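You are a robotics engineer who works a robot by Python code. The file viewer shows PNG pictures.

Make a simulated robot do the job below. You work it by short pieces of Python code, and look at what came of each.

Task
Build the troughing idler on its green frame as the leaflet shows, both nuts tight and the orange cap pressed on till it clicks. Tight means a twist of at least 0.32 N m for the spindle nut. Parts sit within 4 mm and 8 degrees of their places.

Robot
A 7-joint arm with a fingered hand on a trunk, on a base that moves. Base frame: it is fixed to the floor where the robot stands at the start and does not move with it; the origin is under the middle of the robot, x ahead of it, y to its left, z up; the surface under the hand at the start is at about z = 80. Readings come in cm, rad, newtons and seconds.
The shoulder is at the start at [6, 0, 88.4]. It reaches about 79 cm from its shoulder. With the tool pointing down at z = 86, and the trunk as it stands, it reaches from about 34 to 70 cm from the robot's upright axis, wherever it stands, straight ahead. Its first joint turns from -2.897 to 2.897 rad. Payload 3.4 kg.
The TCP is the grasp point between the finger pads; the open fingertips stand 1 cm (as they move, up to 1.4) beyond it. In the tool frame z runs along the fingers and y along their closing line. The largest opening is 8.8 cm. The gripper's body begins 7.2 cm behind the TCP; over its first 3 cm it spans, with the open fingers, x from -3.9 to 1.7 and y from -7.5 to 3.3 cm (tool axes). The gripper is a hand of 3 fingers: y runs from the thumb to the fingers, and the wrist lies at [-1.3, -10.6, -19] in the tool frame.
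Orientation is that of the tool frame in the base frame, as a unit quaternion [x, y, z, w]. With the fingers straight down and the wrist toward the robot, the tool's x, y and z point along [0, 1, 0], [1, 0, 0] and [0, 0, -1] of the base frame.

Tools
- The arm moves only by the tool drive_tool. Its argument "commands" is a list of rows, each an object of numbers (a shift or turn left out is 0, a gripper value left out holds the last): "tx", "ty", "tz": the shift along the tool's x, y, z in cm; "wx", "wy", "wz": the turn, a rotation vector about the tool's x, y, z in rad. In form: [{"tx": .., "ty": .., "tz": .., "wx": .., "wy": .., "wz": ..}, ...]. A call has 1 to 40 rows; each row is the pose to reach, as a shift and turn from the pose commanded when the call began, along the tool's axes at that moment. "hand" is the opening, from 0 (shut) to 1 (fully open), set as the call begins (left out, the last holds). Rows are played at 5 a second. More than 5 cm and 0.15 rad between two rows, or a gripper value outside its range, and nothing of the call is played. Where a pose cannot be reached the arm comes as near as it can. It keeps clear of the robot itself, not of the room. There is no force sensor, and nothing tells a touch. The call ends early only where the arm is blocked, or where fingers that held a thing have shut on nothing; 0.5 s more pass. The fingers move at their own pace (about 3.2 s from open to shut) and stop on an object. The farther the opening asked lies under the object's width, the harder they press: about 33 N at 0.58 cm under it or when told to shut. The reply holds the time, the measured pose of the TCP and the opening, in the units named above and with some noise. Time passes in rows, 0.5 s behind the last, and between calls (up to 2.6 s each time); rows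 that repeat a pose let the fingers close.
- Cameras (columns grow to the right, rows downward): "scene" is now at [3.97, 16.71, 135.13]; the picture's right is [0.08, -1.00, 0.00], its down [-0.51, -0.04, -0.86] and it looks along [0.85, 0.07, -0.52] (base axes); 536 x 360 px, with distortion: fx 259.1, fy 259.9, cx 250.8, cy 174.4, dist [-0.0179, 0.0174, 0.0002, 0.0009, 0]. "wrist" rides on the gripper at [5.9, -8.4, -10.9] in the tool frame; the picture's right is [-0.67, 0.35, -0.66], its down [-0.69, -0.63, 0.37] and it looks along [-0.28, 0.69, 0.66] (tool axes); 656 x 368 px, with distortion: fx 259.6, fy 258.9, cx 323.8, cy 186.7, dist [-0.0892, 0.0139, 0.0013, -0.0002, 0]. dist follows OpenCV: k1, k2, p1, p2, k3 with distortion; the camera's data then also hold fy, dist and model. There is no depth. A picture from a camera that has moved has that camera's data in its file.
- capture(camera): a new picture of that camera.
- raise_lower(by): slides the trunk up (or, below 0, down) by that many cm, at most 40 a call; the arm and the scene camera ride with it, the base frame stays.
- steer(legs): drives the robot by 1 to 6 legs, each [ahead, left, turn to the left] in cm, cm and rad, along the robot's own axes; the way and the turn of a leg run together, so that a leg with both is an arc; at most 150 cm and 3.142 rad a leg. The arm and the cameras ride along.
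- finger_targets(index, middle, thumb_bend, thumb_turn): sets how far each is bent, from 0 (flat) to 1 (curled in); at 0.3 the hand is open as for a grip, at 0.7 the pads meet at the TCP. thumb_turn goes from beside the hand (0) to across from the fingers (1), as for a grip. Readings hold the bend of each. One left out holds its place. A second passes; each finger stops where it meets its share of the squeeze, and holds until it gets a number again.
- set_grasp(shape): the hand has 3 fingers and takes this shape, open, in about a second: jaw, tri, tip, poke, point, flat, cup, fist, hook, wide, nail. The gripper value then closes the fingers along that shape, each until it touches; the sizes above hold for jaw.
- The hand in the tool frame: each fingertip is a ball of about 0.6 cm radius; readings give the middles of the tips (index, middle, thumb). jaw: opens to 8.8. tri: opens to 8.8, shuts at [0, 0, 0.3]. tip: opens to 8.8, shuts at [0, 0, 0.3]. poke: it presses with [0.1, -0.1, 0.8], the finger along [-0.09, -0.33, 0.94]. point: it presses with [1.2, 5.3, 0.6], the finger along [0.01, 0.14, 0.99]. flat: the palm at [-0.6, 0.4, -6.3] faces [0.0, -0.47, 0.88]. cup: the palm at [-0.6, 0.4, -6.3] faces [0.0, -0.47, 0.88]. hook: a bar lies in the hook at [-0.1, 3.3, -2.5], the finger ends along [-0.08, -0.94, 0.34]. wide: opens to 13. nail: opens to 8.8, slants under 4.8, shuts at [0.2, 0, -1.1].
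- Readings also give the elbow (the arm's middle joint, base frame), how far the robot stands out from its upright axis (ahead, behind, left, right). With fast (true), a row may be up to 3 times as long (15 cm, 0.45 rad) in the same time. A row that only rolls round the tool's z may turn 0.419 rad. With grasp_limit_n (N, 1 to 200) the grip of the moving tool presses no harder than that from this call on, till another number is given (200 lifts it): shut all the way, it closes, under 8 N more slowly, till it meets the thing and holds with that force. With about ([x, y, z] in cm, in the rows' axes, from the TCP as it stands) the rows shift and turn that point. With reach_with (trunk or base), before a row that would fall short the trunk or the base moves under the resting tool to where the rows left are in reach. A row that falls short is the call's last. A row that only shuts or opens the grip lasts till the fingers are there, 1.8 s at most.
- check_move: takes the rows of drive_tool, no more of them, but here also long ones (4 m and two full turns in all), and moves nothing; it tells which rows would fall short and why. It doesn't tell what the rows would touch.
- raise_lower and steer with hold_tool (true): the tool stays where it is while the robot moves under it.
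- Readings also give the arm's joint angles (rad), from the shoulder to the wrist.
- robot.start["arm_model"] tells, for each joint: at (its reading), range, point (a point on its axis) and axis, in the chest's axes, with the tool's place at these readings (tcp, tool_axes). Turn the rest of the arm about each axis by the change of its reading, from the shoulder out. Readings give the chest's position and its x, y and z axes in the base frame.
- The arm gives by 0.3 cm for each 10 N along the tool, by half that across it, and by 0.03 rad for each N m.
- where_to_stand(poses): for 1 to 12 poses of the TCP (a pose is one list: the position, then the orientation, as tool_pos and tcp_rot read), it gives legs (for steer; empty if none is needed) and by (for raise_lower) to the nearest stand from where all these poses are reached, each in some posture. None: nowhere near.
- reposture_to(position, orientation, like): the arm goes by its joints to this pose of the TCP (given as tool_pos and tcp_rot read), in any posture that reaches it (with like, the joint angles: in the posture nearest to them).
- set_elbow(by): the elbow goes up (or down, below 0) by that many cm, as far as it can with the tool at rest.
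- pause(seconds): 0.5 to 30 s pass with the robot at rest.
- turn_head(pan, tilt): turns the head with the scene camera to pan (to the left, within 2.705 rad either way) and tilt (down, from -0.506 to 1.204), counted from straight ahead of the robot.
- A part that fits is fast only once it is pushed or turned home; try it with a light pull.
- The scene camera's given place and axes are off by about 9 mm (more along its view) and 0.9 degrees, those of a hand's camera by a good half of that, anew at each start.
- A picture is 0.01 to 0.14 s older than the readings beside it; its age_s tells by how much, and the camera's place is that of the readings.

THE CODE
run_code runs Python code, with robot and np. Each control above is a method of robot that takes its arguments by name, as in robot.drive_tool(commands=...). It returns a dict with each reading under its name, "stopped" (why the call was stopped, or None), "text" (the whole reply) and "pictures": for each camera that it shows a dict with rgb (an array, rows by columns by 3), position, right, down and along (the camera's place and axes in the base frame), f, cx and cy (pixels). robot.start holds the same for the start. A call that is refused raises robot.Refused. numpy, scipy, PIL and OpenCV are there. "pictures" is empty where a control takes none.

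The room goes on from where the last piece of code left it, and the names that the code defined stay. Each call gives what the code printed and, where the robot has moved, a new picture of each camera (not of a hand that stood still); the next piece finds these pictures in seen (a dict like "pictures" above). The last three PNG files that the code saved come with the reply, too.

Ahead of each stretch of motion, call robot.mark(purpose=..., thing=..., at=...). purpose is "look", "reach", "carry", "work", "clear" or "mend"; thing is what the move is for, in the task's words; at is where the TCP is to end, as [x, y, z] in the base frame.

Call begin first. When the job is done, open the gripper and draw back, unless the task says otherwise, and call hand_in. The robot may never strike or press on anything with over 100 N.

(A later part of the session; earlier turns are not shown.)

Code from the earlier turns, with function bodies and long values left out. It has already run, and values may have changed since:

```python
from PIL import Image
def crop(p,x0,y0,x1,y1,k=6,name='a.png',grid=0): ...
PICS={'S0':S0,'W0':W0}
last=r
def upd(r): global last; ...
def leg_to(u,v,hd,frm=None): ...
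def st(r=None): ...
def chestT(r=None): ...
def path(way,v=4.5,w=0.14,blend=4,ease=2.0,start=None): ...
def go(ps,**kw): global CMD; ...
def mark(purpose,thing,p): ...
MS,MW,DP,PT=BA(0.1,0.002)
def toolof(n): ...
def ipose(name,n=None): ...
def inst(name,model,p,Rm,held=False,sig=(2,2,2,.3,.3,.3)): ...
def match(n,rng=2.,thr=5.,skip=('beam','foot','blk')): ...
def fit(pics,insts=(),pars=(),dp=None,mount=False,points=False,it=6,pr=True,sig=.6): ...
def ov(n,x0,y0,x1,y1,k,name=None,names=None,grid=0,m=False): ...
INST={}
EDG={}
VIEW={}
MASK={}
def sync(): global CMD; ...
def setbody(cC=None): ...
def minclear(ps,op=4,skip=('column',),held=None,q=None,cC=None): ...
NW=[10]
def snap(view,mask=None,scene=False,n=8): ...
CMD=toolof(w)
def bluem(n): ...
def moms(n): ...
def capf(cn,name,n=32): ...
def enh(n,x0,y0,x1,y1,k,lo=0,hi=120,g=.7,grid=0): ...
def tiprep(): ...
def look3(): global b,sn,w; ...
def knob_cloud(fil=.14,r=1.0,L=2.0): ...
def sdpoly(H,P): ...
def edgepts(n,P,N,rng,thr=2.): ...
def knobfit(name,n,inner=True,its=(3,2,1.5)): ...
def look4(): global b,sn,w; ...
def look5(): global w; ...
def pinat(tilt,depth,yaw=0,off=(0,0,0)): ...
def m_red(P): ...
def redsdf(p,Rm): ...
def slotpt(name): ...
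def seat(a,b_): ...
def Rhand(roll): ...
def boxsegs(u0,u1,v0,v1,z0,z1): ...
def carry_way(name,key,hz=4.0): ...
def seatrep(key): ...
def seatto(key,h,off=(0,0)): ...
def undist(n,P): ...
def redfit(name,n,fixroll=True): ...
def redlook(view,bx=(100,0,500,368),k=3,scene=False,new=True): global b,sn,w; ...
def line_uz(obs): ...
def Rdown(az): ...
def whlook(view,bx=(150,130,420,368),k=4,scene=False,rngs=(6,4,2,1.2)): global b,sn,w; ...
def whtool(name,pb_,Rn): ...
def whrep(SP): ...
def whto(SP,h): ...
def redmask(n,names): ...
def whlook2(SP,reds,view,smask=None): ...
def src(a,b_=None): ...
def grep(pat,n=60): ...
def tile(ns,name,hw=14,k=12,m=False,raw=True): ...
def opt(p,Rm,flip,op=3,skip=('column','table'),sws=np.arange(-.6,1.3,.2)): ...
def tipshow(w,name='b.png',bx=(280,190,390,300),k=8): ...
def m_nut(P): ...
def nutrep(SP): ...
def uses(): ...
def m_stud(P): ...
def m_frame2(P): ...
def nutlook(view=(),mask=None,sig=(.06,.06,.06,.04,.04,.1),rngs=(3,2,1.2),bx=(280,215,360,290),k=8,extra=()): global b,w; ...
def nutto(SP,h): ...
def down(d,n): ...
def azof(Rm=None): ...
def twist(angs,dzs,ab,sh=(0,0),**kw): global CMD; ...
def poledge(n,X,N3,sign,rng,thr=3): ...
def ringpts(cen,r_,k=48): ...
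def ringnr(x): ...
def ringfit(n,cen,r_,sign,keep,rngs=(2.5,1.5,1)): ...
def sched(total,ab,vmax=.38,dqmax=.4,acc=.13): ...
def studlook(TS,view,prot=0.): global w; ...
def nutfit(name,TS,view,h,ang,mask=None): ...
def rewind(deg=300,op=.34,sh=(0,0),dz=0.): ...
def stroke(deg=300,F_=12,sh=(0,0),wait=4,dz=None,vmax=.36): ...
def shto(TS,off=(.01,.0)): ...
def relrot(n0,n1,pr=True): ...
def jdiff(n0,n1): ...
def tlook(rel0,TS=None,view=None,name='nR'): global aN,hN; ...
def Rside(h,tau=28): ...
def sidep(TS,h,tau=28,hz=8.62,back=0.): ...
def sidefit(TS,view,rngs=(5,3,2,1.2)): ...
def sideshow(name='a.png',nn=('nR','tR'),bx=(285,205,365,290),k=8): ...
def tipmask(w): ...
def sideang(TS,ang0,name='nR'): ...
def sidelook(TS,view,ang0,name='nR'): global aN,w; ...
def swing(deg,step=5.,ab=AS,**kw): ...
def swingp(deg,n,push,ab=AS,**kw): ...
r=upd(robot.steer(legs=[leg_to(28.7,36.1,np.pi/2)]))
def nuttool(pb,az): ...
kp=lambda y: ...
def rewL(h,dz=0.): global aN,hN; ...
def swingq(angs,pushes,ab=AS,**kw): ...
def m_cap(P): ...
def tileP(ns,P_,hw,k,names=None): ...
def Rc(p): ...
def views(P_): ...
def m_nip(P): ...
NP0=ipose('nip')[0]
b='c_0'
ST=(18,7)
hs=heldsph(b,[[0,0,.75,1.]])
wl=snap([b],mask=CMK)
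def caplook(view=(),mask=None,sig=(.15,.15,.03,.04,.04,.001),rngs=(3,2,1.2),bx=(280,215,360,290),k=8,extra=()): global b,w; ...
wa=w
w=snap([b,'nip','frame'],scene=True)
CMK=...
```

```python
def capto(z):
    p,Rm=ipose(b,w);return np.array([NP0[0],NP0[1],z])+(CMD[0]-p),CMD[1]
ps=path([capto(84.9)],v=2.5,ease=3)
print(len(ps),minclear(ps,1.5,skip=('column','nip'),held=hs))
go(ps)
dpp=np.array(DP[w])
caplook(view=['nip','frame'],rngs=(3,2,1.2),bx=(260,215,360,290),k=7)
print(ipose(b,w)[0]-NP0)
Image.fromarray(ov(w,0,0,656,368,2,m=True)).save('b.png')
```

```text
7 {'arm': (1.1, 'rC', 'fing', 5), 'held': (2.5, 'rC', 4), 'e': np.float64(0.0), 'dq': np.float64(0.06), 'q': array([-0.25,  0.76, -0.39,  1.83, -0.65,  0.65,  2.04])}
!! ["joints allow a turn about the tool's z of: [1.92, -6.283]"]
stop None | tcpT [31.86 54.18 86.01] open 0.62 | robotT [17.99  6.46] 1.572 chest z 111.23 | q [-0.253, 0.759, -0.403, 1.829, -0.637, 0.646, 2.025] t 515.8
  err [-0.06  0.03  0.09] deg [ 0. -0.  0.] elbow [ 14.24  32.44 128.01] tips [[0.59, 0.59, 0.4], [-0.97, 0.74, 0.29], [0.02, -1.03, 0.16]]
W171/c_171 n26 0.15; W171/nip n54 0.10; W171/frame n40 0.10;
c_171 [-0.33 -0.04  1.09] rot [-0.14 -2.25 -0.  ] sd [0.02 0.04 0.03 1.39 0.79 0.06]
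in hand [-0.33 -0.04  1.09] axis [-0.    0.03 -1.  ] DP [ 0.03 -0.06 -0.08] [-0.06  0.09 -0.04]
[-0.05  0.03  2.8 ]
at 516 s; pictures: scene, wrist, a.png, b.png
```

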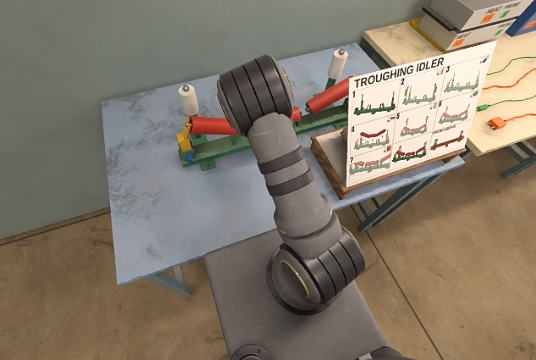

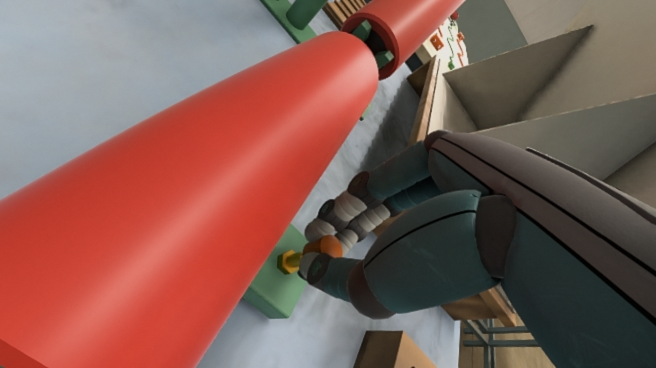

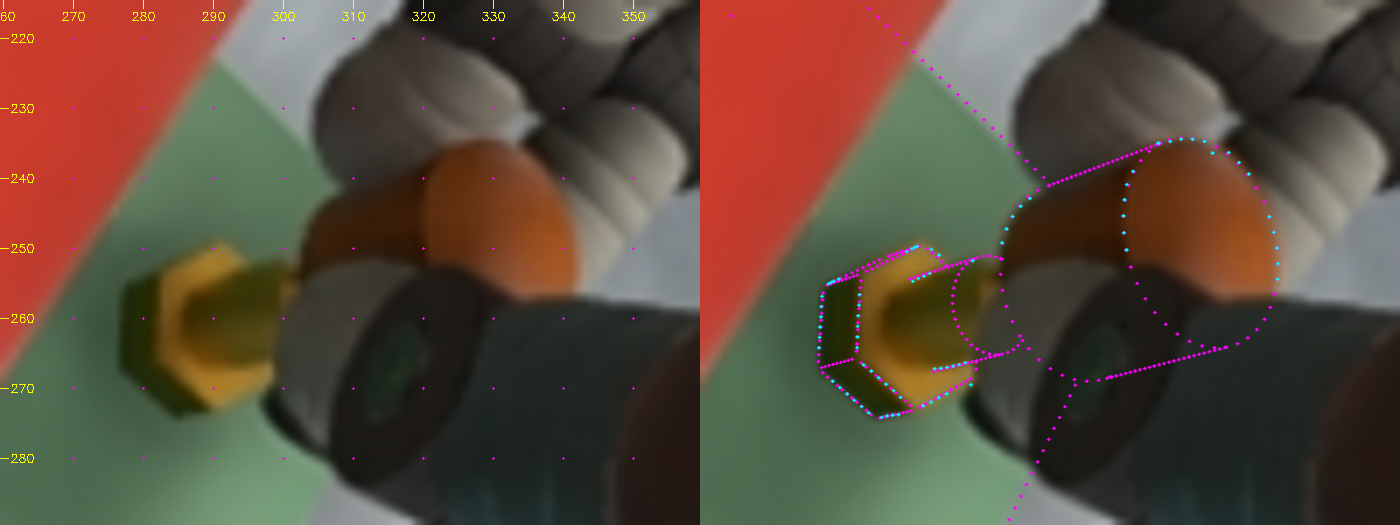

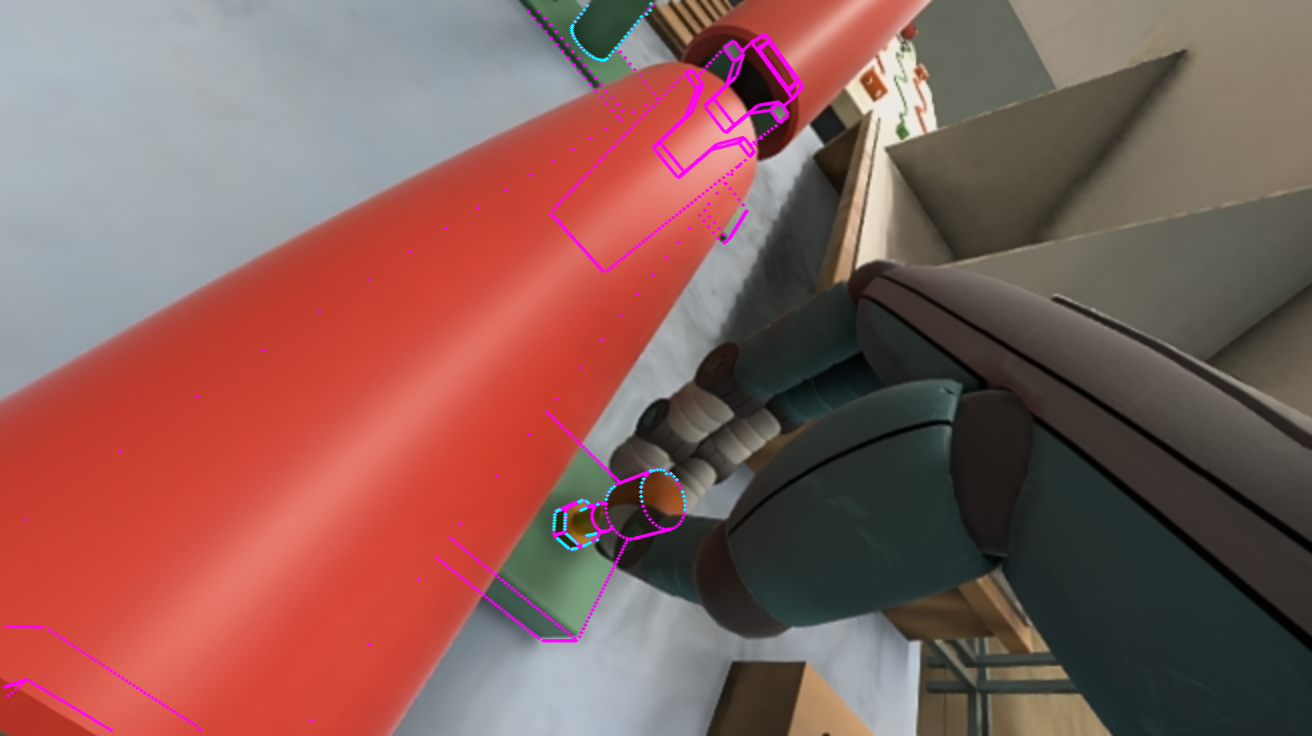

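```python
go(path([capto(83.5)],v=.3,ease=1.5))
wprev=w
caplook(view=['nip','frame'],sig=(.1,.1,.1,.04,.04,.001),rngs=(3,2,1.2),bx=(260,215,360,290),k=7)
print(ipose(b,w)[0]-NP0,ipose(b,w)[0])
```

```text
!! ["joints allow a turn about the tool's z of: [1.92, -6.283]"]
stop None | tcpT [31.79 54.05 84.65] open 0.62 | robotT [17.99  6.46] 1.572 chest z 111.23 | q [-0.257, 0.801, -0.407, 1.822, -0.639, 0.618, 2.047] t 517.4
  err [-0.17 -0.08  0.17] deg [ 0.11 -0.04 -0.  ] elbow [ 13.94  33.27 127.11] tips [[0.59, 0.59, 0.4], [-0.97, 0.74, 0.29], [0.02, -1.03, 0.16]]
W172/c_172 n23 0.15; W172/nip n18 0.13; W172/frame n22 0.08;
c_172 [-0.33 -0.03  1.08] rot [-0.27 -0.12 -0.  ] sd [0.04 0.06 0.06 1.3  0.88 0.06]
in hand [-0.33 -0.03  1.08] axis [ 0.    0.02 -1.  ] DP [ 0.04  0.05 -0.07] [ 0.    0.05 -0.  ]
[-0.01 -0.06  1.41] [31.98 53.72 83.56]
at 517 s; pictures: scene, wrist, a.png
```

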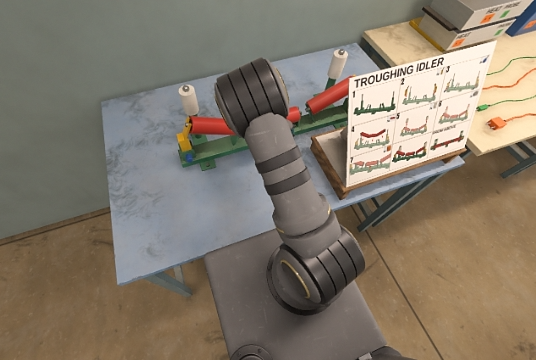

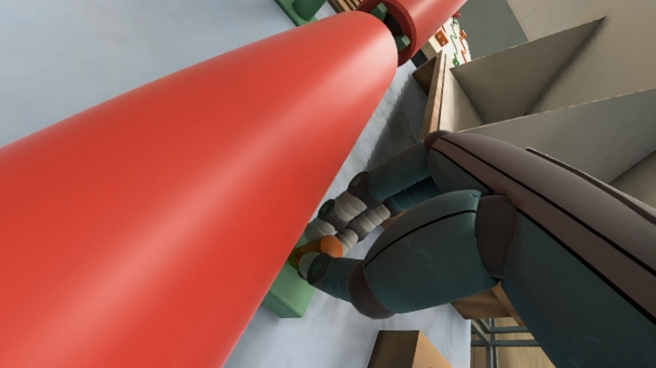

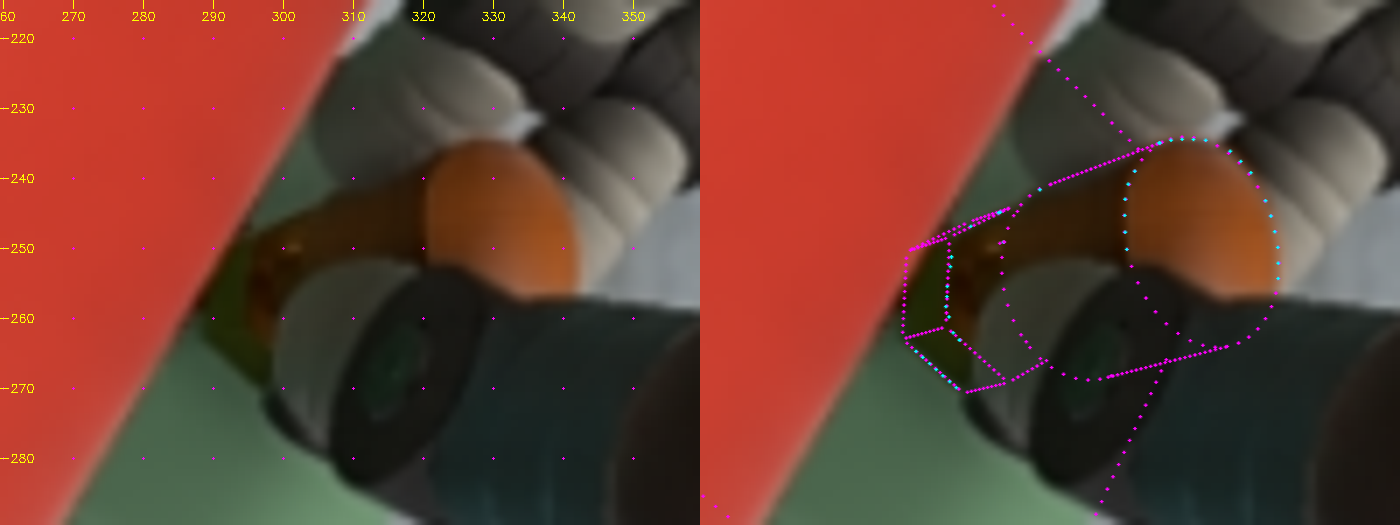

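```python
p_,R_=capto(82.65)
mark('work','orange cap',p_)
go(path([(p_,R_)],v=.25,ease=1.5))
wprev=w
caplook(view=['nip','frame'],sig=(.06,.06,.3,.04,.04,.001),rngs=(4,3,2,1.2),bx=(270,210,370,285),k=7)
print(ipose(b,w)[0]-NP0,ipose(b,w)[0])
```

```text
!! ["joints allow a turn about the tool's z of: [1.92, -6.283]"]
stop None | tcpT [31.98 54.05 83.91] open 0.63 | robotT [17.98  6.45] 1.572 chest z 111.23 | q [-0.255, 0.827, -0.405, 1.81, -0.637, 0.606, 2.056] t 518.5
  err [ 0.   -0.13  0.34] deg [ 0.11 -0.04 -0.  ] elbow [ 14.18  33.55 126.54] tips [[0.59, 0.59, 0.4], [-0.97, 0.74, 0.29], [0.02, -1.03, 0.16]]
W173/c_173 n19 0.06; W173/frame n12 0.12;
c_173 [-0.33 -0.03  1.  ] rot [-0.98 -0.64 -0.  ] sd [0.05 0.05 0.06 1.4  1.1  0.06]
in hand [-0.33 -0.03  1.  ] axis [ 0.01  0.   -1.  ] DP [-0.03 -0.04 -0.1 ] [-0.05  0.12 -0.04]
[-0.04 -0.02  0.8 ] [31.95 53.76 82.94]
at 519 s; pictures: scene, wrist, a.png
```

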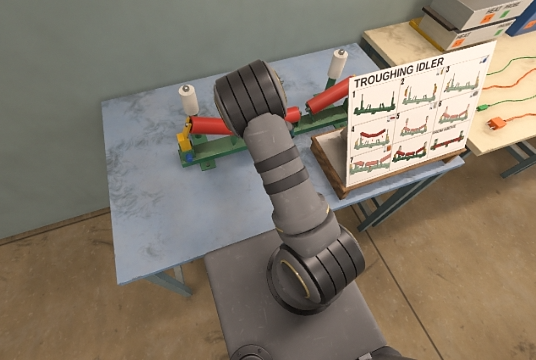

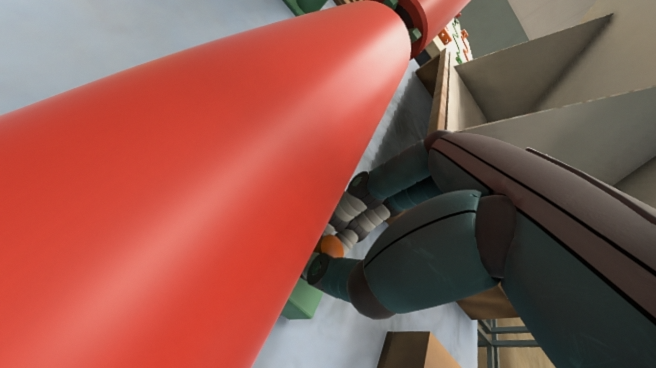

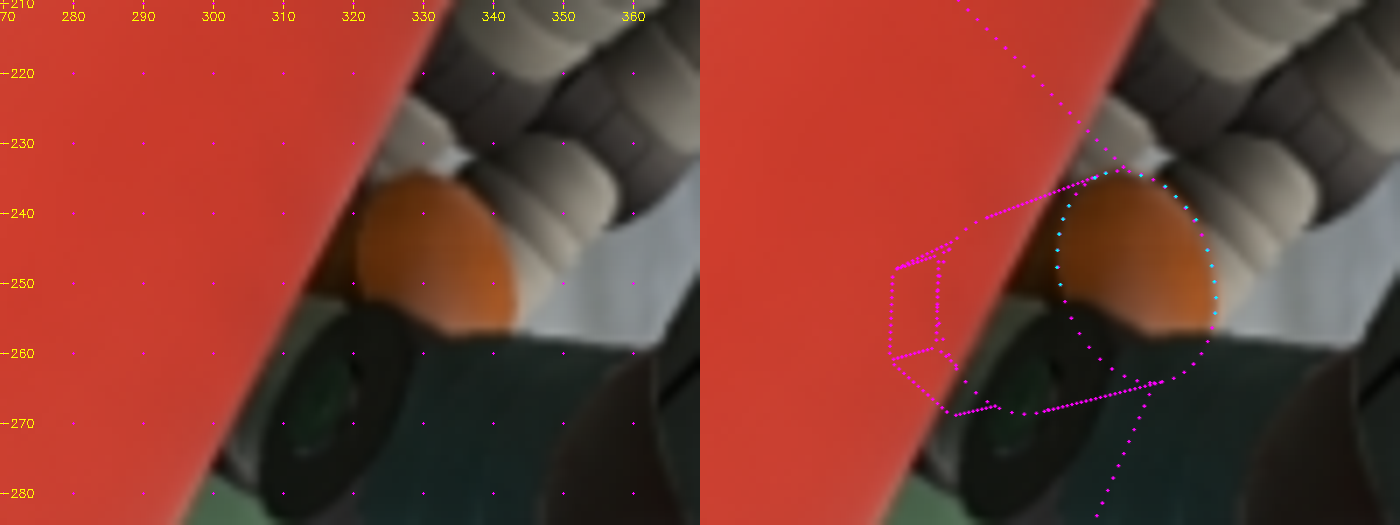

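```python
go(path([(CMD[0]+[0,0,-.5],CMD[1])],v=.15,ease=1.))
wprev=w
CMK2=CMK+[[(280,200),(337,200),(324,230),(319.5,239),(311,254),(280,290)]]
caplook(view=['frame'],mask=CMK2,sig=(.06,.06,.3,.02,.02,.001),rngs=(5,3,2,1.2),bx=(270,210,370,285),k=7)
print(ipose(b,w)[0]-NP0,ipose(b,w)[0])
```

```text
!! ["joints allow a turn about the tool's z of: [1.92, -6.283]"]
stop None | tcpT [32.02 54.18 83.62] open 0.66 | robotT [17.99  6.46] 1.572 chest z 111.3 | q [-0.257, 0.838, -0.407, 1.806, -0.637, 0.6, 2.061] t 519.6
  err [ 0.05 -0.    0.55] deg [ 0.21 -0.09 -0.  ] elbow [ 13.8   33.55 126.42] tips [[0.59, 0.59, 0.4], [-0.93, 0.79, 0.12], [0.02, -1.03, 0.16]]
W174/c_174 n18 0.13; W174/frame n2 0.90;
c_174 [-0.34 -0.02  0.87] rot [0.17 0.47 0.  ] sd [0.04 0.05 0.05 0.96 0.84 0.06]
in hand [-0.34 -0.02  0.87] axis [ 0.    0.01 -1.  ] DP [-0.03  0.01 -0.06] [-0.01  0.07  0.02]
[ 0.06 -0.07  0.62] [32.04 53.71 82.76]
at 520 s; pictures: scene, wrist, a.png
```

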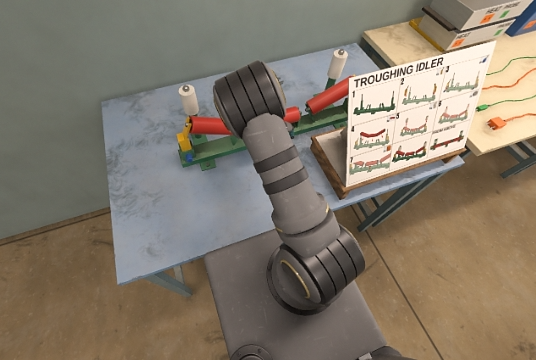

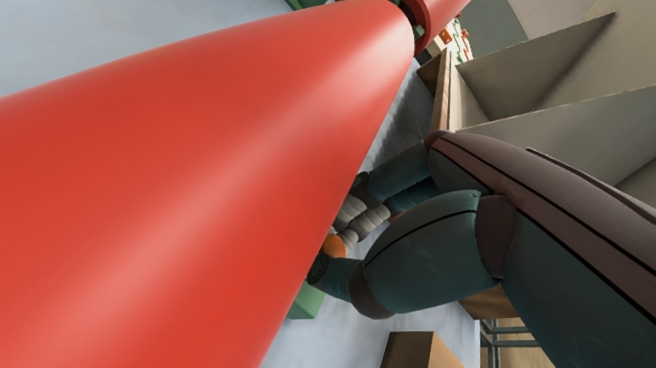

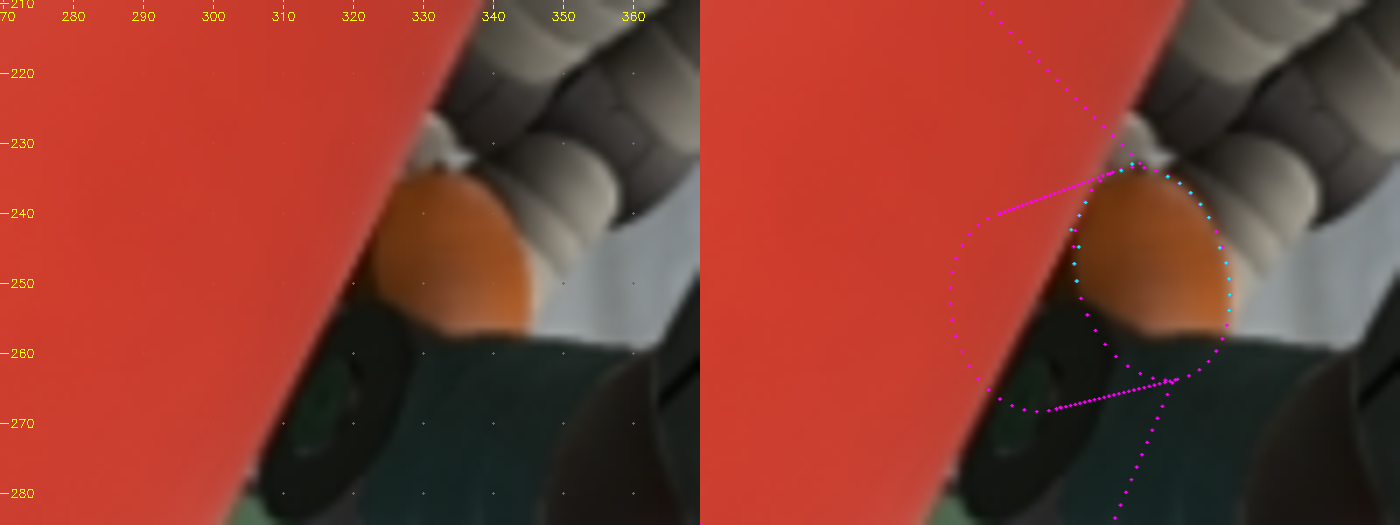

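```python
import copy
ns=['W170','W171','W172','W173','W174']
inst('rCx',INST['rC']['model'],*ipose('rC'),sig=(.3,.3,.3,.001,.02,.02))
print(INST['rC']['model'],ipose('rC'))
EK={k_:v for k_,v in EDG.items() if k_[0] in ns}
MK={n:MASK[n] for n in ns}
for n in ns:
    if 'rCx' not in VIEW[n]: VIEW[n].append('rCx')
for rng in (12,8,5,3,2):
    for n in ns:
        MASK[n]=[];match(n,rng,5)
    for k_ in [k_ for k_ in EDG if k_[0] in ns and k_[1]!='rCx']: EDG.pop(k_)
    EDG.update({k_:v for k_,v in EK.items() if not(k_[0]=='W174' and k_[1]=='frame')})
    fit(ns,['rCx'],pr=rng==2)
for n in ns: print(n,toolof(n)[0],ipose('c_'+n[1:],n)[0],DP[n][:3],np.degrees(DP[n][3:]))
Image.fromarray(ov('W174',0,0,656,368,2,m=True)).save('a.png')
```

```text
red (array([31.97, 59.75, 88.48]), array([[ 1. , -0. , -0. ],
       [ 0. ,  1. , -0.1],
       [ 0. ,  0.1,  1. ]]))
W170/rCx n132 0.51; W171/rCx n76 0.20; W172/rCx n73 0.15; W173/rCx n71 0.18; W174/rCx n61 0.12; W170/c_170 n27 0.38; W170/nip n40 0.35; W170/frame n220 0.18; W171/c_171 n26 0.11; W171/nip n54 0.06; W171/frame n40 0.09; W172/c_172 n23 0.16; W172/nip n18 0.11; W172/frame n22 0.06; W173/c_173 n19 0.11; W173/frame n12 0.10; W174/c_174 n18 0.12;
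rCx [31.92 59.74 88.41] rot [-0.    0.19 -0.13] sd [0.01 0.01 0.02 0.06 0.05 0.03]
W170 [32.23 53.8  96.99] [32.21 53.49 95.9 ] [ 0.23  0.04 -0.04] [0.04 0.05 0.12]
W171 [31.99 54.11 85.98] [31.96 53.78 84.9 ] [ 0.04 -0.11 -0.13] [0.03 0.03 0.03]
W172 [32.02 54.03 84.6 ] [32.   53.7  83.52] [ 0.05  0.01 -0.11] [0.06 0.02 0.03]
W173 [32.04 54.1  83.83] [32.02 53.77 82.83] [ 0.02 -0.05 -0.22] [ 0.02  0.01 -0.04]
W174 [32.07 54.08 83.57] [32.06 53.74 82.7 ] [-0.01  0.04 -0.12] [0.01 0.06 0.01]
at 520 s; pictures: a.png
```

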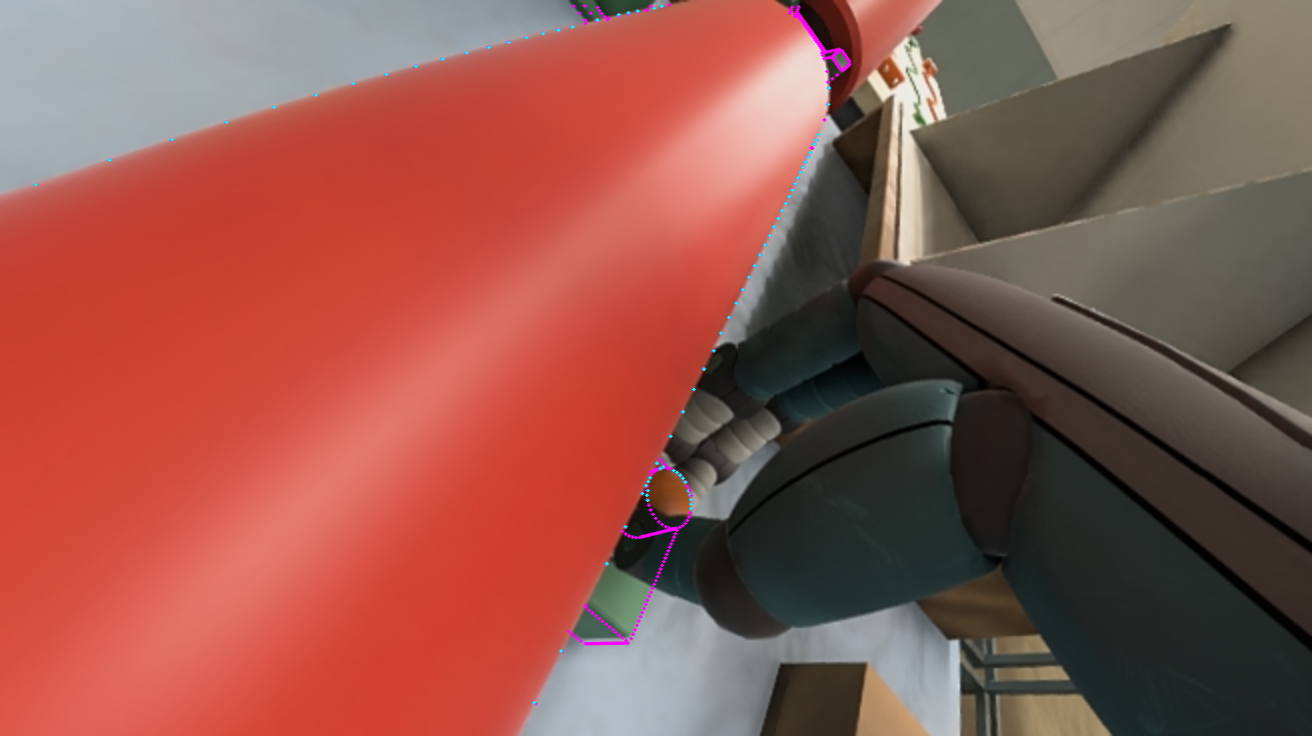

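```python
def caplook2(sig=(.06,.06,.3,.02,.02,.001),mask=None,extra=()):
    global b,w
    old=b;b='c_%d'%(NW[0]+1);inst(b,'cap',*ipose(old),True,sig=sig);dp0=np.array(DP[w])
    w=snap([b,'rCx']+list(extra));capf('wrist',w,24);DP[w]=dp0;keep={}
    MASK[w]=[]
    for rng in (15,10,6,3,2):
        match(w,rng,5)
        for k_ in [k_ for k_ in EDG if k_[0]==w and k_[1]!='rCx']: EDG.pop(k_)
        fit([w],[],pr=False)
    keep={k_:v for k_,v in EDG.items() if k_[0]==w}
    MASK[w]=(mask or CMK)+redmask(w,['rCx'])
    for rng in (5,3,2,1.2):
        match(w,rng,2)
        for k_ in [k_ for k_ in EDG if k_[0]==w and k_[1]=='rCx']: EDG.pop(k_)
        EDG.update(keep);fit([w],[b],pr=rng==1.2)
    ph,Rh=ipose(b);print('cmd z %.2f'%CMD[0][2],'tool',toolof(w)[0],'in hand',ph,'cap',ipose(b,w)[0],'DP',DP[w][:3])
    bx=(290,210,370,285);Image.fromarray(np.hstack([crop(PICS[w],*bx,8,None,10),ov(w,*bx,8,m=True)])).save('a.png')
print(CMD[0])
go(path([(CMD[0]+[0,0,-.45],CMD[1])],v=.15,ease=1.))
caplook2()
```

```text
[31.97 54.18 83.07]
!! ["joints allow a turn about the tool's z of: [1.92, -6.283]"]
stop None | tcpT [32.02 54.12 83.29] open 0.69 | robotT [17.98  6.45] 1.572 chest z 111.3 | q [-0.258, 0.848, -0.408, 1.803, -0.637, 0.593, 2.066] t 520.8
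  err [ 0.05 -0.06  0.67] deg [ 0.27 -0.24  0.05] elbow [ 13.75  33.81 125.92] tips [[0.61, 0.49, 0.24], [-0.93, 0.79, 0.12], [0.02, -1.03, 0.16]]
W175/c_175 n10 0.19; W175/rCx n59 0.21;
c_175 [-0.35 -0.02  0.59] rot [-0.02  0.04  0.  ] sd [0.04 0.05 0.05 1.13 1.13 0.06]
cmd z 82.62 tool [32.02 54.1  83.29] in hand [-0.35 -0.02  0.59] cap [32.02 53.75 82.7 ] DP [-0.01  0.01 -0.12]
at 521 s; pictures: scene, wrist, a.png
```

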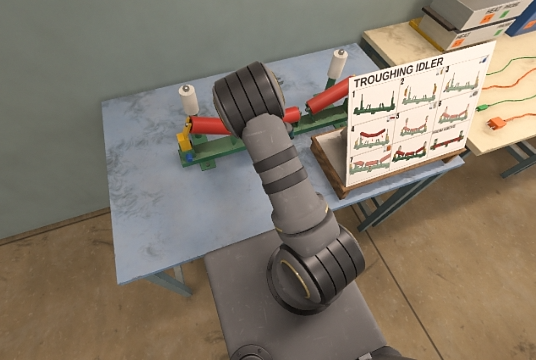

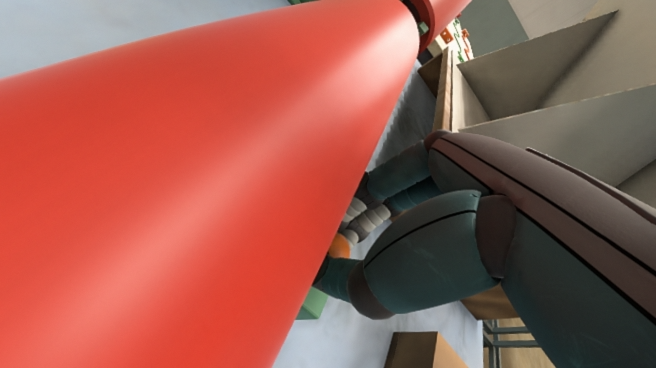

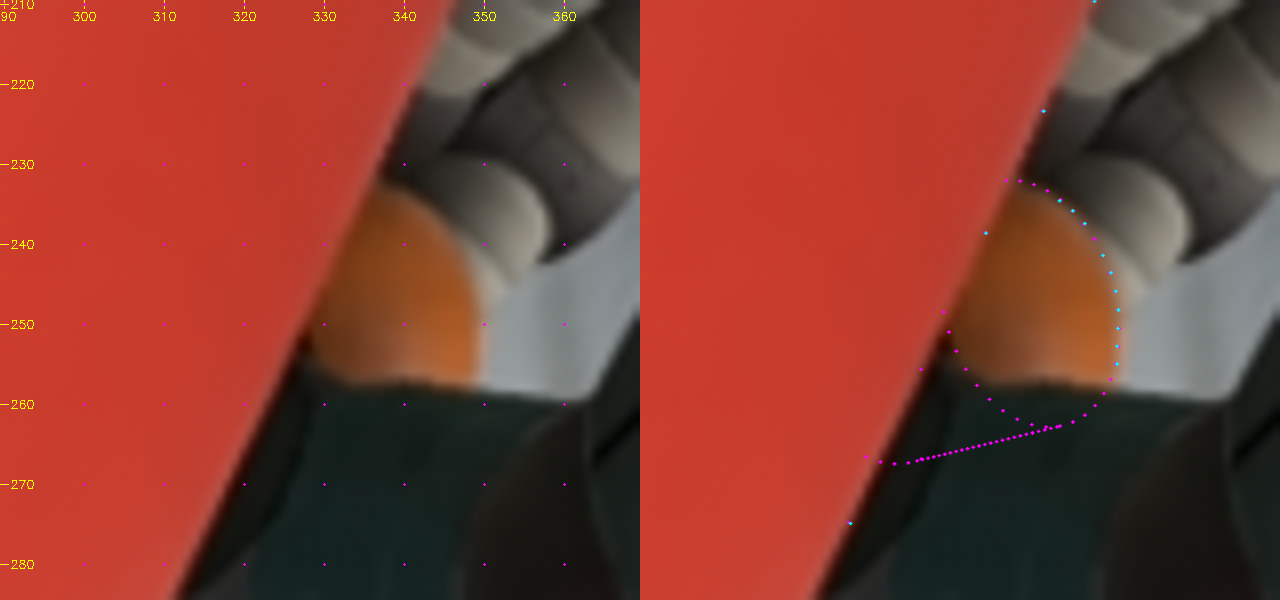

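```python
p_=CMD[0].copy();p_[2]=83.75
mark('work','orange cap',p_)
go(path([(p_,CMD[1])],v=.25,ease=1.))
caplook2()
```

```text
!! ["joints allow a turn about the tool's z of: [1.92, -6.283]"]
stop None | tcpT [31.96 54.09 83.65] open 0.7 | robotT [17.99  6.46] 1.572 chest z 111.4 | q [-0.258, 0.833, -0.408, 1.81, -0.634, 0.6, 2.056] t 522.1
  err [-0.01 -0.1  -0.1 ] deg [0.04 0.11 0.15] elbow [ 13.93  33.75 126.32] tips [[0.46, 0.62, 0.38], [-1.03, 0.81, 0.33], [0.02, -1.03, 0.16]]
W176/c_176 n10 0.07; W176/rCx n64 0.19;
c_176 [-0.35 -0.03  0.86] rot [-0.05  0.01 -0.  ] sd [0.04 0.05 0.06 1.12 1.13 0.06]
cmd z 83.75 tool [32.04 54.11 83.59] in hand [-0.35 -0.03  0.86] cap [32.02 53.76 82.73] DP [-0.03 -0.06 -0.12]
at 522 s; pictures: scene, wrist, a.png
```

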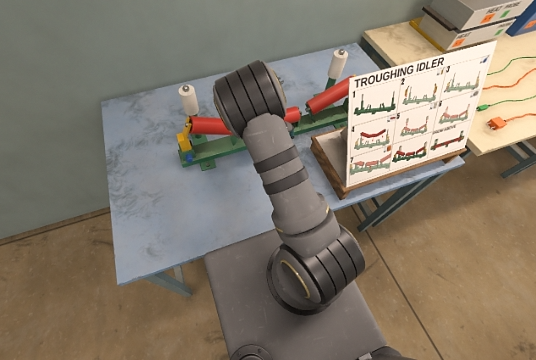

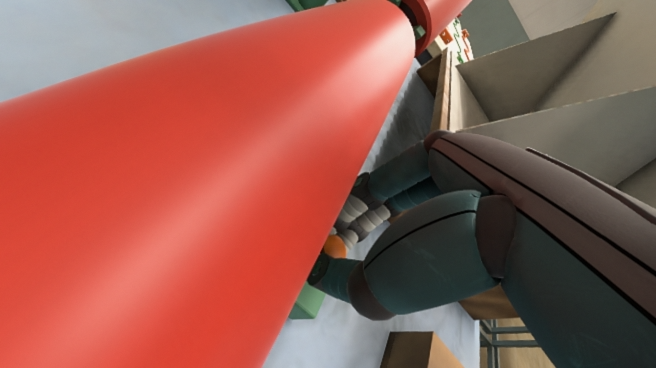

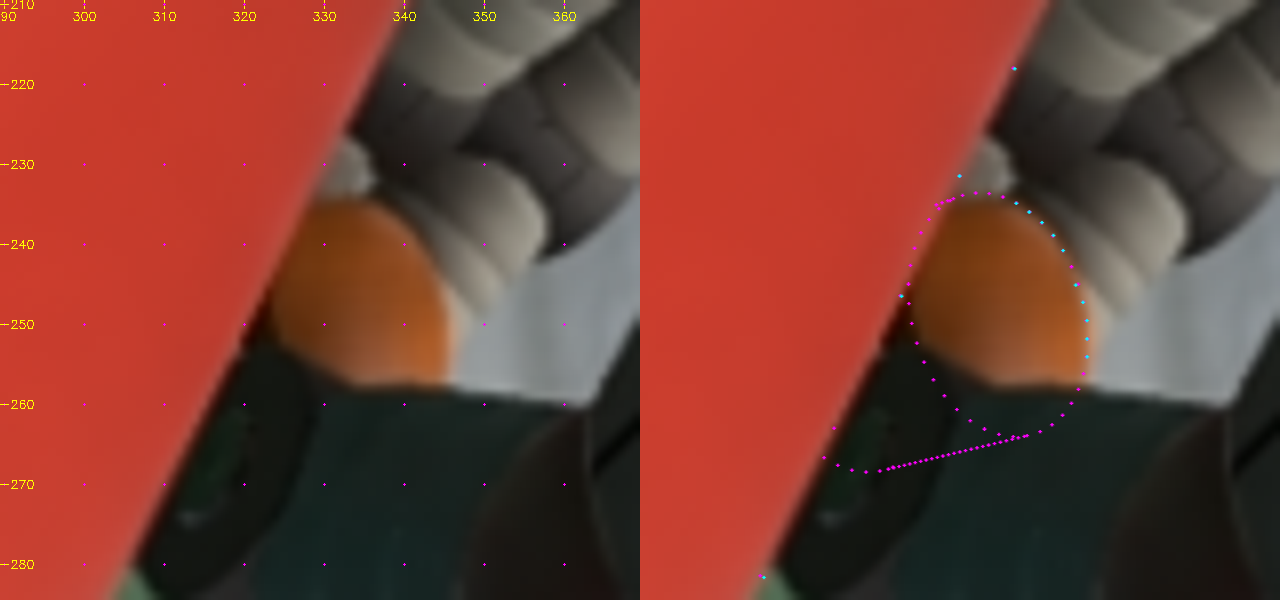

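```python
go(path([(CMD[0]+[0,0,.25],CMD[1])],v=.15,ease=1.))
caplook2()
```

```text
!! ["joints allow a turn about the tool's z of: [1.92, -6.283]"]
stop None | tcpT [32.01 54.2  84.24] open 0.75 | robotT [17.98  6.45] 1.572 chest z 111.43 | q [-0.258, 0.82, -0.408, 1.812, -0.634, 0.609, 2.051] t 522.9
  err [0.04 0.02 0.24] deg [ 0.11 -0.04  0.15] elbow [ 13.69  33.49 126.67] tips [[0.54, 0.61, 0.31], [-1.03, 0.81, 0.33], [0.02, -1.03, 0.16]]
W177/c_177 n22 0.20; W177/rCx n75 0.19;
c_177 [-0.38 -0.03  0.77] rot [0.52 1.1  0.  ] sd [0.04 0.05 0.05 0.96 0.81 0.06]
cmd z 84.00 tool [32.05 54.11 84.11] in hand [-0.38 -0.03  0.77] cap [32.03 53.72 83.34] DP [-0.05 -0.1  -0.08]
at 523 s; pictures: scene, wrist, a.png
```

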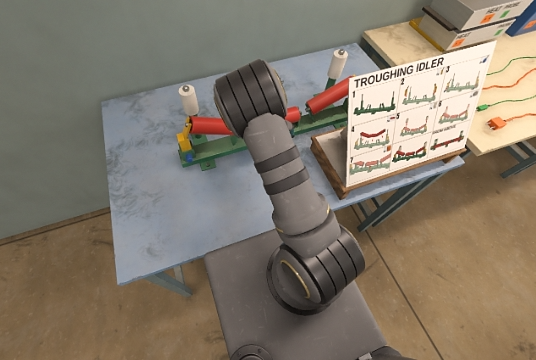

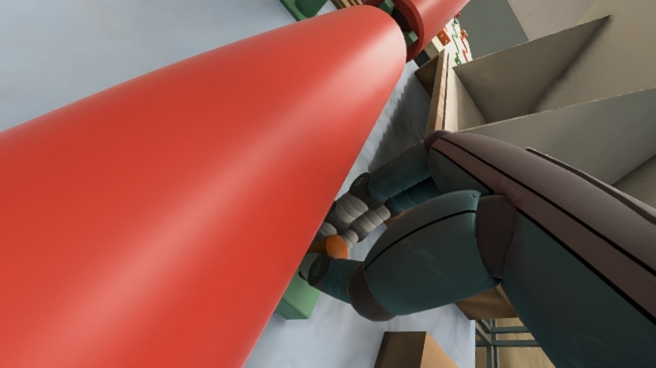

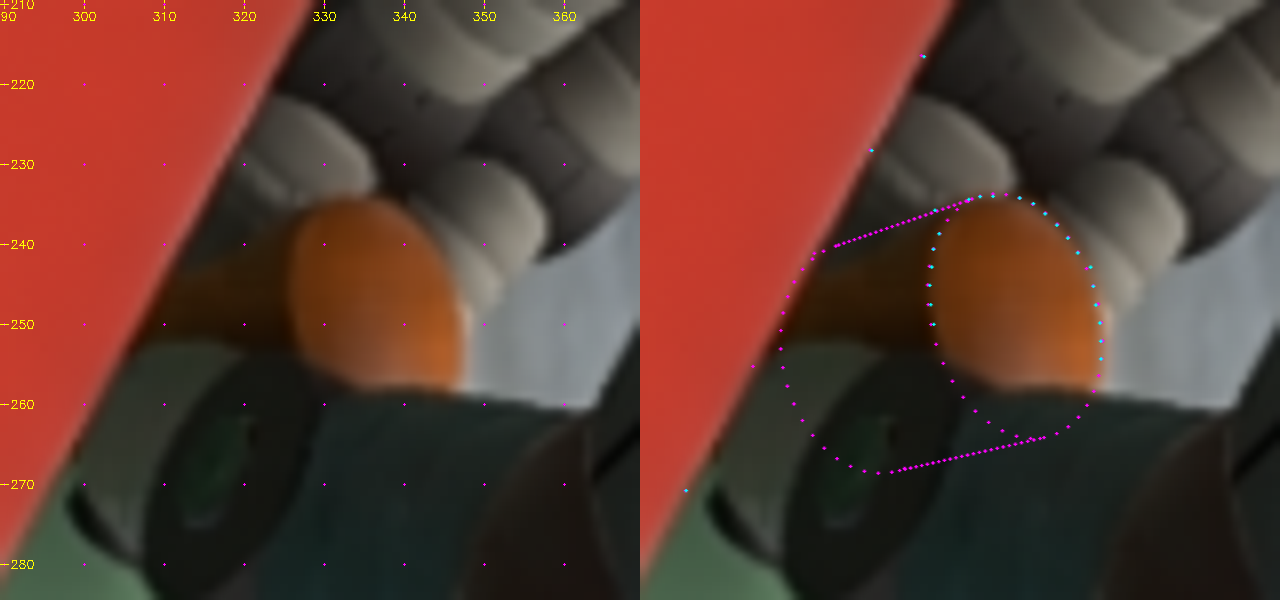

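```python
p_=CMD[0]+[0,0,1.9]
mark('mend','orange cap',p_)
go(path([(p_,CMD[1])],v=.6,ease=1.5))
caplook(view=['nip','frame'],sig=(.1,.1,.03,.04,.04,.001),rngs=(3,2,1.2),bx=(260,215,360,290),k=7)
print(CMD[0],toolof(w)[0],ipose(b,w)[0]-NP0,ipose(b,w)[0])
```

```text
!! ["joints allow a turn about the tool's z of: [1.92, -6.283]"]
stop None | tcpT [31.91 54.22 85.97] open 0.75 | robotT [17.98  6.45] 1.572 chest z 111.42 | q [-0.26, 0.766, -0.41, 1.826, -0.627, 0.642, 2.018] t 524.2
  err [-0.06  0.03  0.07] deg [0.   0.   0.15] elbow [ 13.98  32.54 128.06] tips [[0.54, 0.61, 0.31], [-1.03, 0.81, 0.33], [0.02, -1.03, 0.16]]
W178/c_178 n31 0.22; W178/nip n53 0.09; W178/frame n38 0.09;
c_178 [-0.41 -0.05  0.77] rot [ 1.24 -0.41 -0.  ] sd [0.02 0.03 0.03 1.36 0.83 0.06]
in hand [-0.41 -0.05  0.77] axis [-0.01  0.04 -1.  ] DP [-0.09 -0.   -0.06] [-0.01  0.09 -0.  ]
[31.97 54.18 85.9 ] [32.   54.18 85.89] [-0.02 -0.01  2.97] [31.96 53.77 85.12]
at 524 s; pictures: scene, wrist, a.png
```

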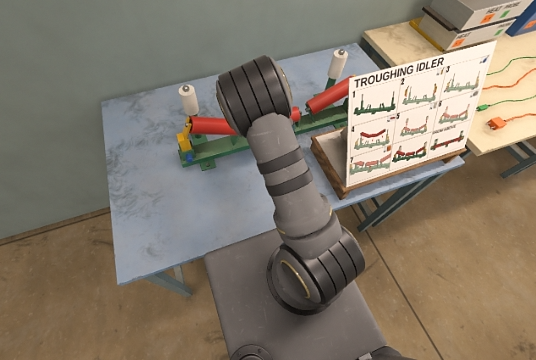

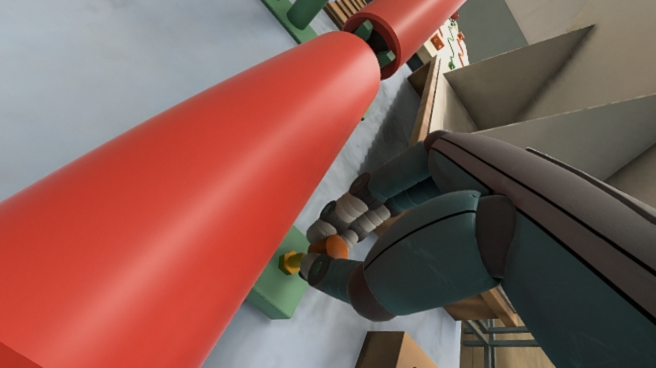

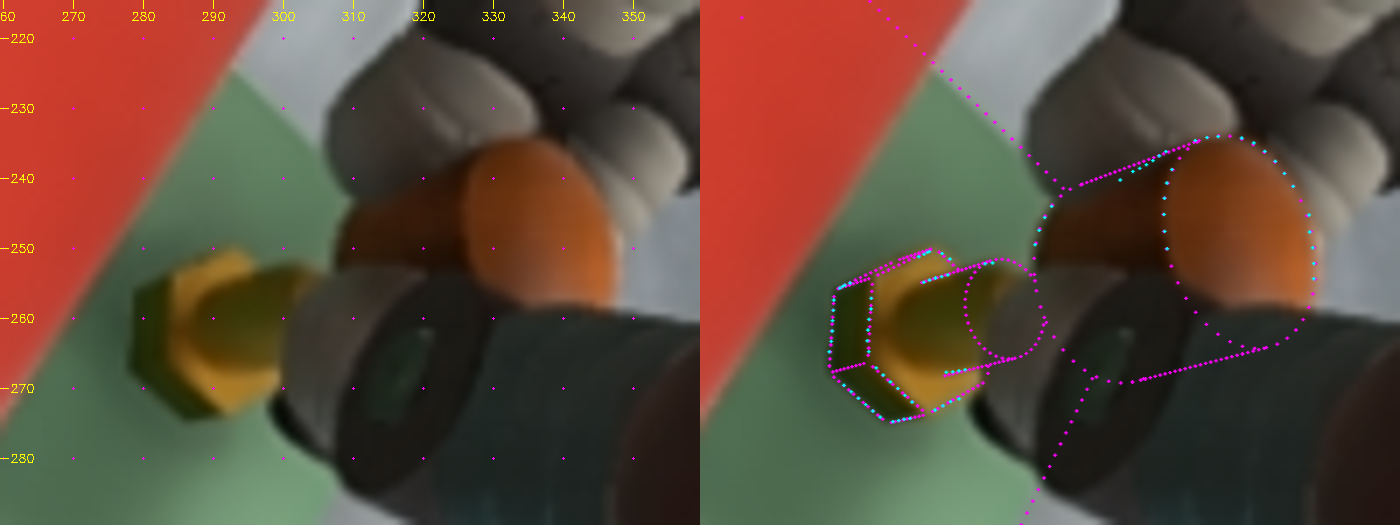

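```python
p_=np.array([31.98,54.25,82.72])
mark('work','orange cap',p_+[0,0,.6])
go(path([(np.array([31.98,54.25,85.0]),CMD[1]),(p_,CMD[1])],v=.3,blend=.3,ease=1.5))
caplook2()
```

```text
!! ["joints allow a turn about the tool's z of: [1.92, -6.283]"]
stop None | tcpT [32.   54.26 83.39] open 0.6 | robotT [17.98  6.45] 1.572 chest z 111.25 | q [-0.262, 0.852, -0.414, 1.798, -0.625, 0.595, 2.058] t 526.8
  err [0.02 0.01 0.67] deg [ 0.11 -0.04  0.15] elbow [ 13.99  34.06 126.22] tips [[0.54, 0.51, 0.36], [-1.03, 0.81, 0.33], [-0.09, -1.06, 0.18]]
W179/c_179 n9 0.35; W179/rCx n60 0.22;
c_179 [-0.41 -0.04  0.58] rot [ 0.03 -0.02 -0.  ] sd [0.05 0.05 0.05 1.14 1.13 0.06]
cmd z 82.72 tool [32.   54.16 83.29] in hand [-0.41 -0.04  0.58] cap [31.97 53.76 82.71] DP [ 0.04  0.07 -0.07]
at 527 s; pictures: scene, wrist, a.png
```

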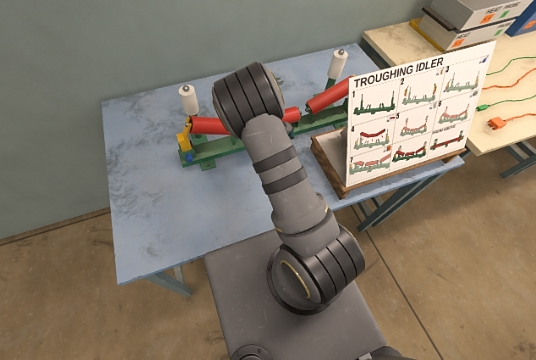

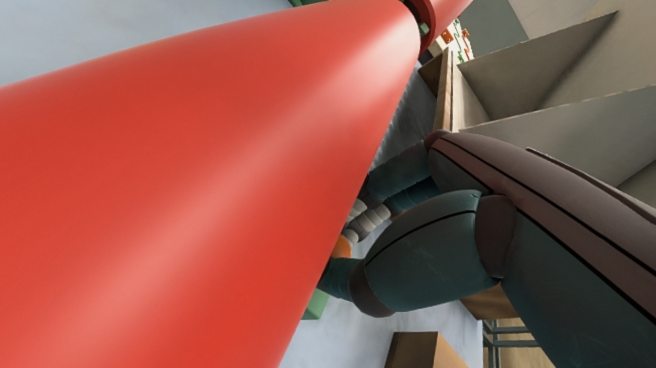

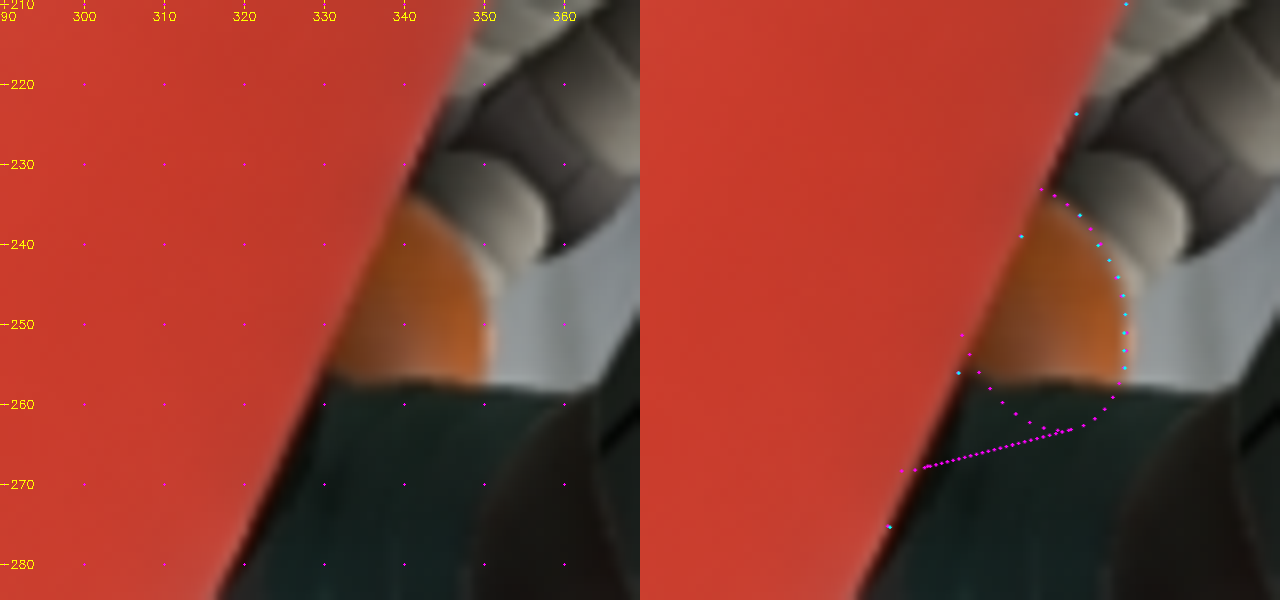

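```python
p_=np.array([31.98,54.2,83.66])
mark('work','orange cap',p_)
go(path([(p_,CMD[1])],v=.2,ease=1.5))
caplook2()
```

```text
!! ["joints allow a turn about the tool's z of: [1.92, -6.283]"]
stop None | tcpT [31.9  54.24 83.68] open 0.5 | robotT [17.99  6.46] 1.572 chest z 111.31 | q [-0.265, 0.838, -0.415, 1.806, -0.623, 0.6, 2.051] t 528.2
  err [-0.08  0.04  0.02] deg [0.   0.   0.15] elbow [ 13.77  33.51 126.37] tips [[0.54, 0.55, 0.41], [-0.97, 0.84, 0.34], [-0.09, -1.06, 0.18]]
W180/c_180 n10 0.11; W180/rCx n70 0.22;
c_180 [-0.39 -0.04  0.82] rot [ 0.02 -0.03 -0.  ] sd [0.04 0.05 0.06 1.13 1.13 0.06]
cmd z 83.66 tool [31.96 54.18 83.58] in hand [-0.39 -0.04  0.82] cap [31.93 53.78 82.75] DP [-0.01 -0.03 -0.08]
at 528 s; pictures: scene, wrist, a.png
```

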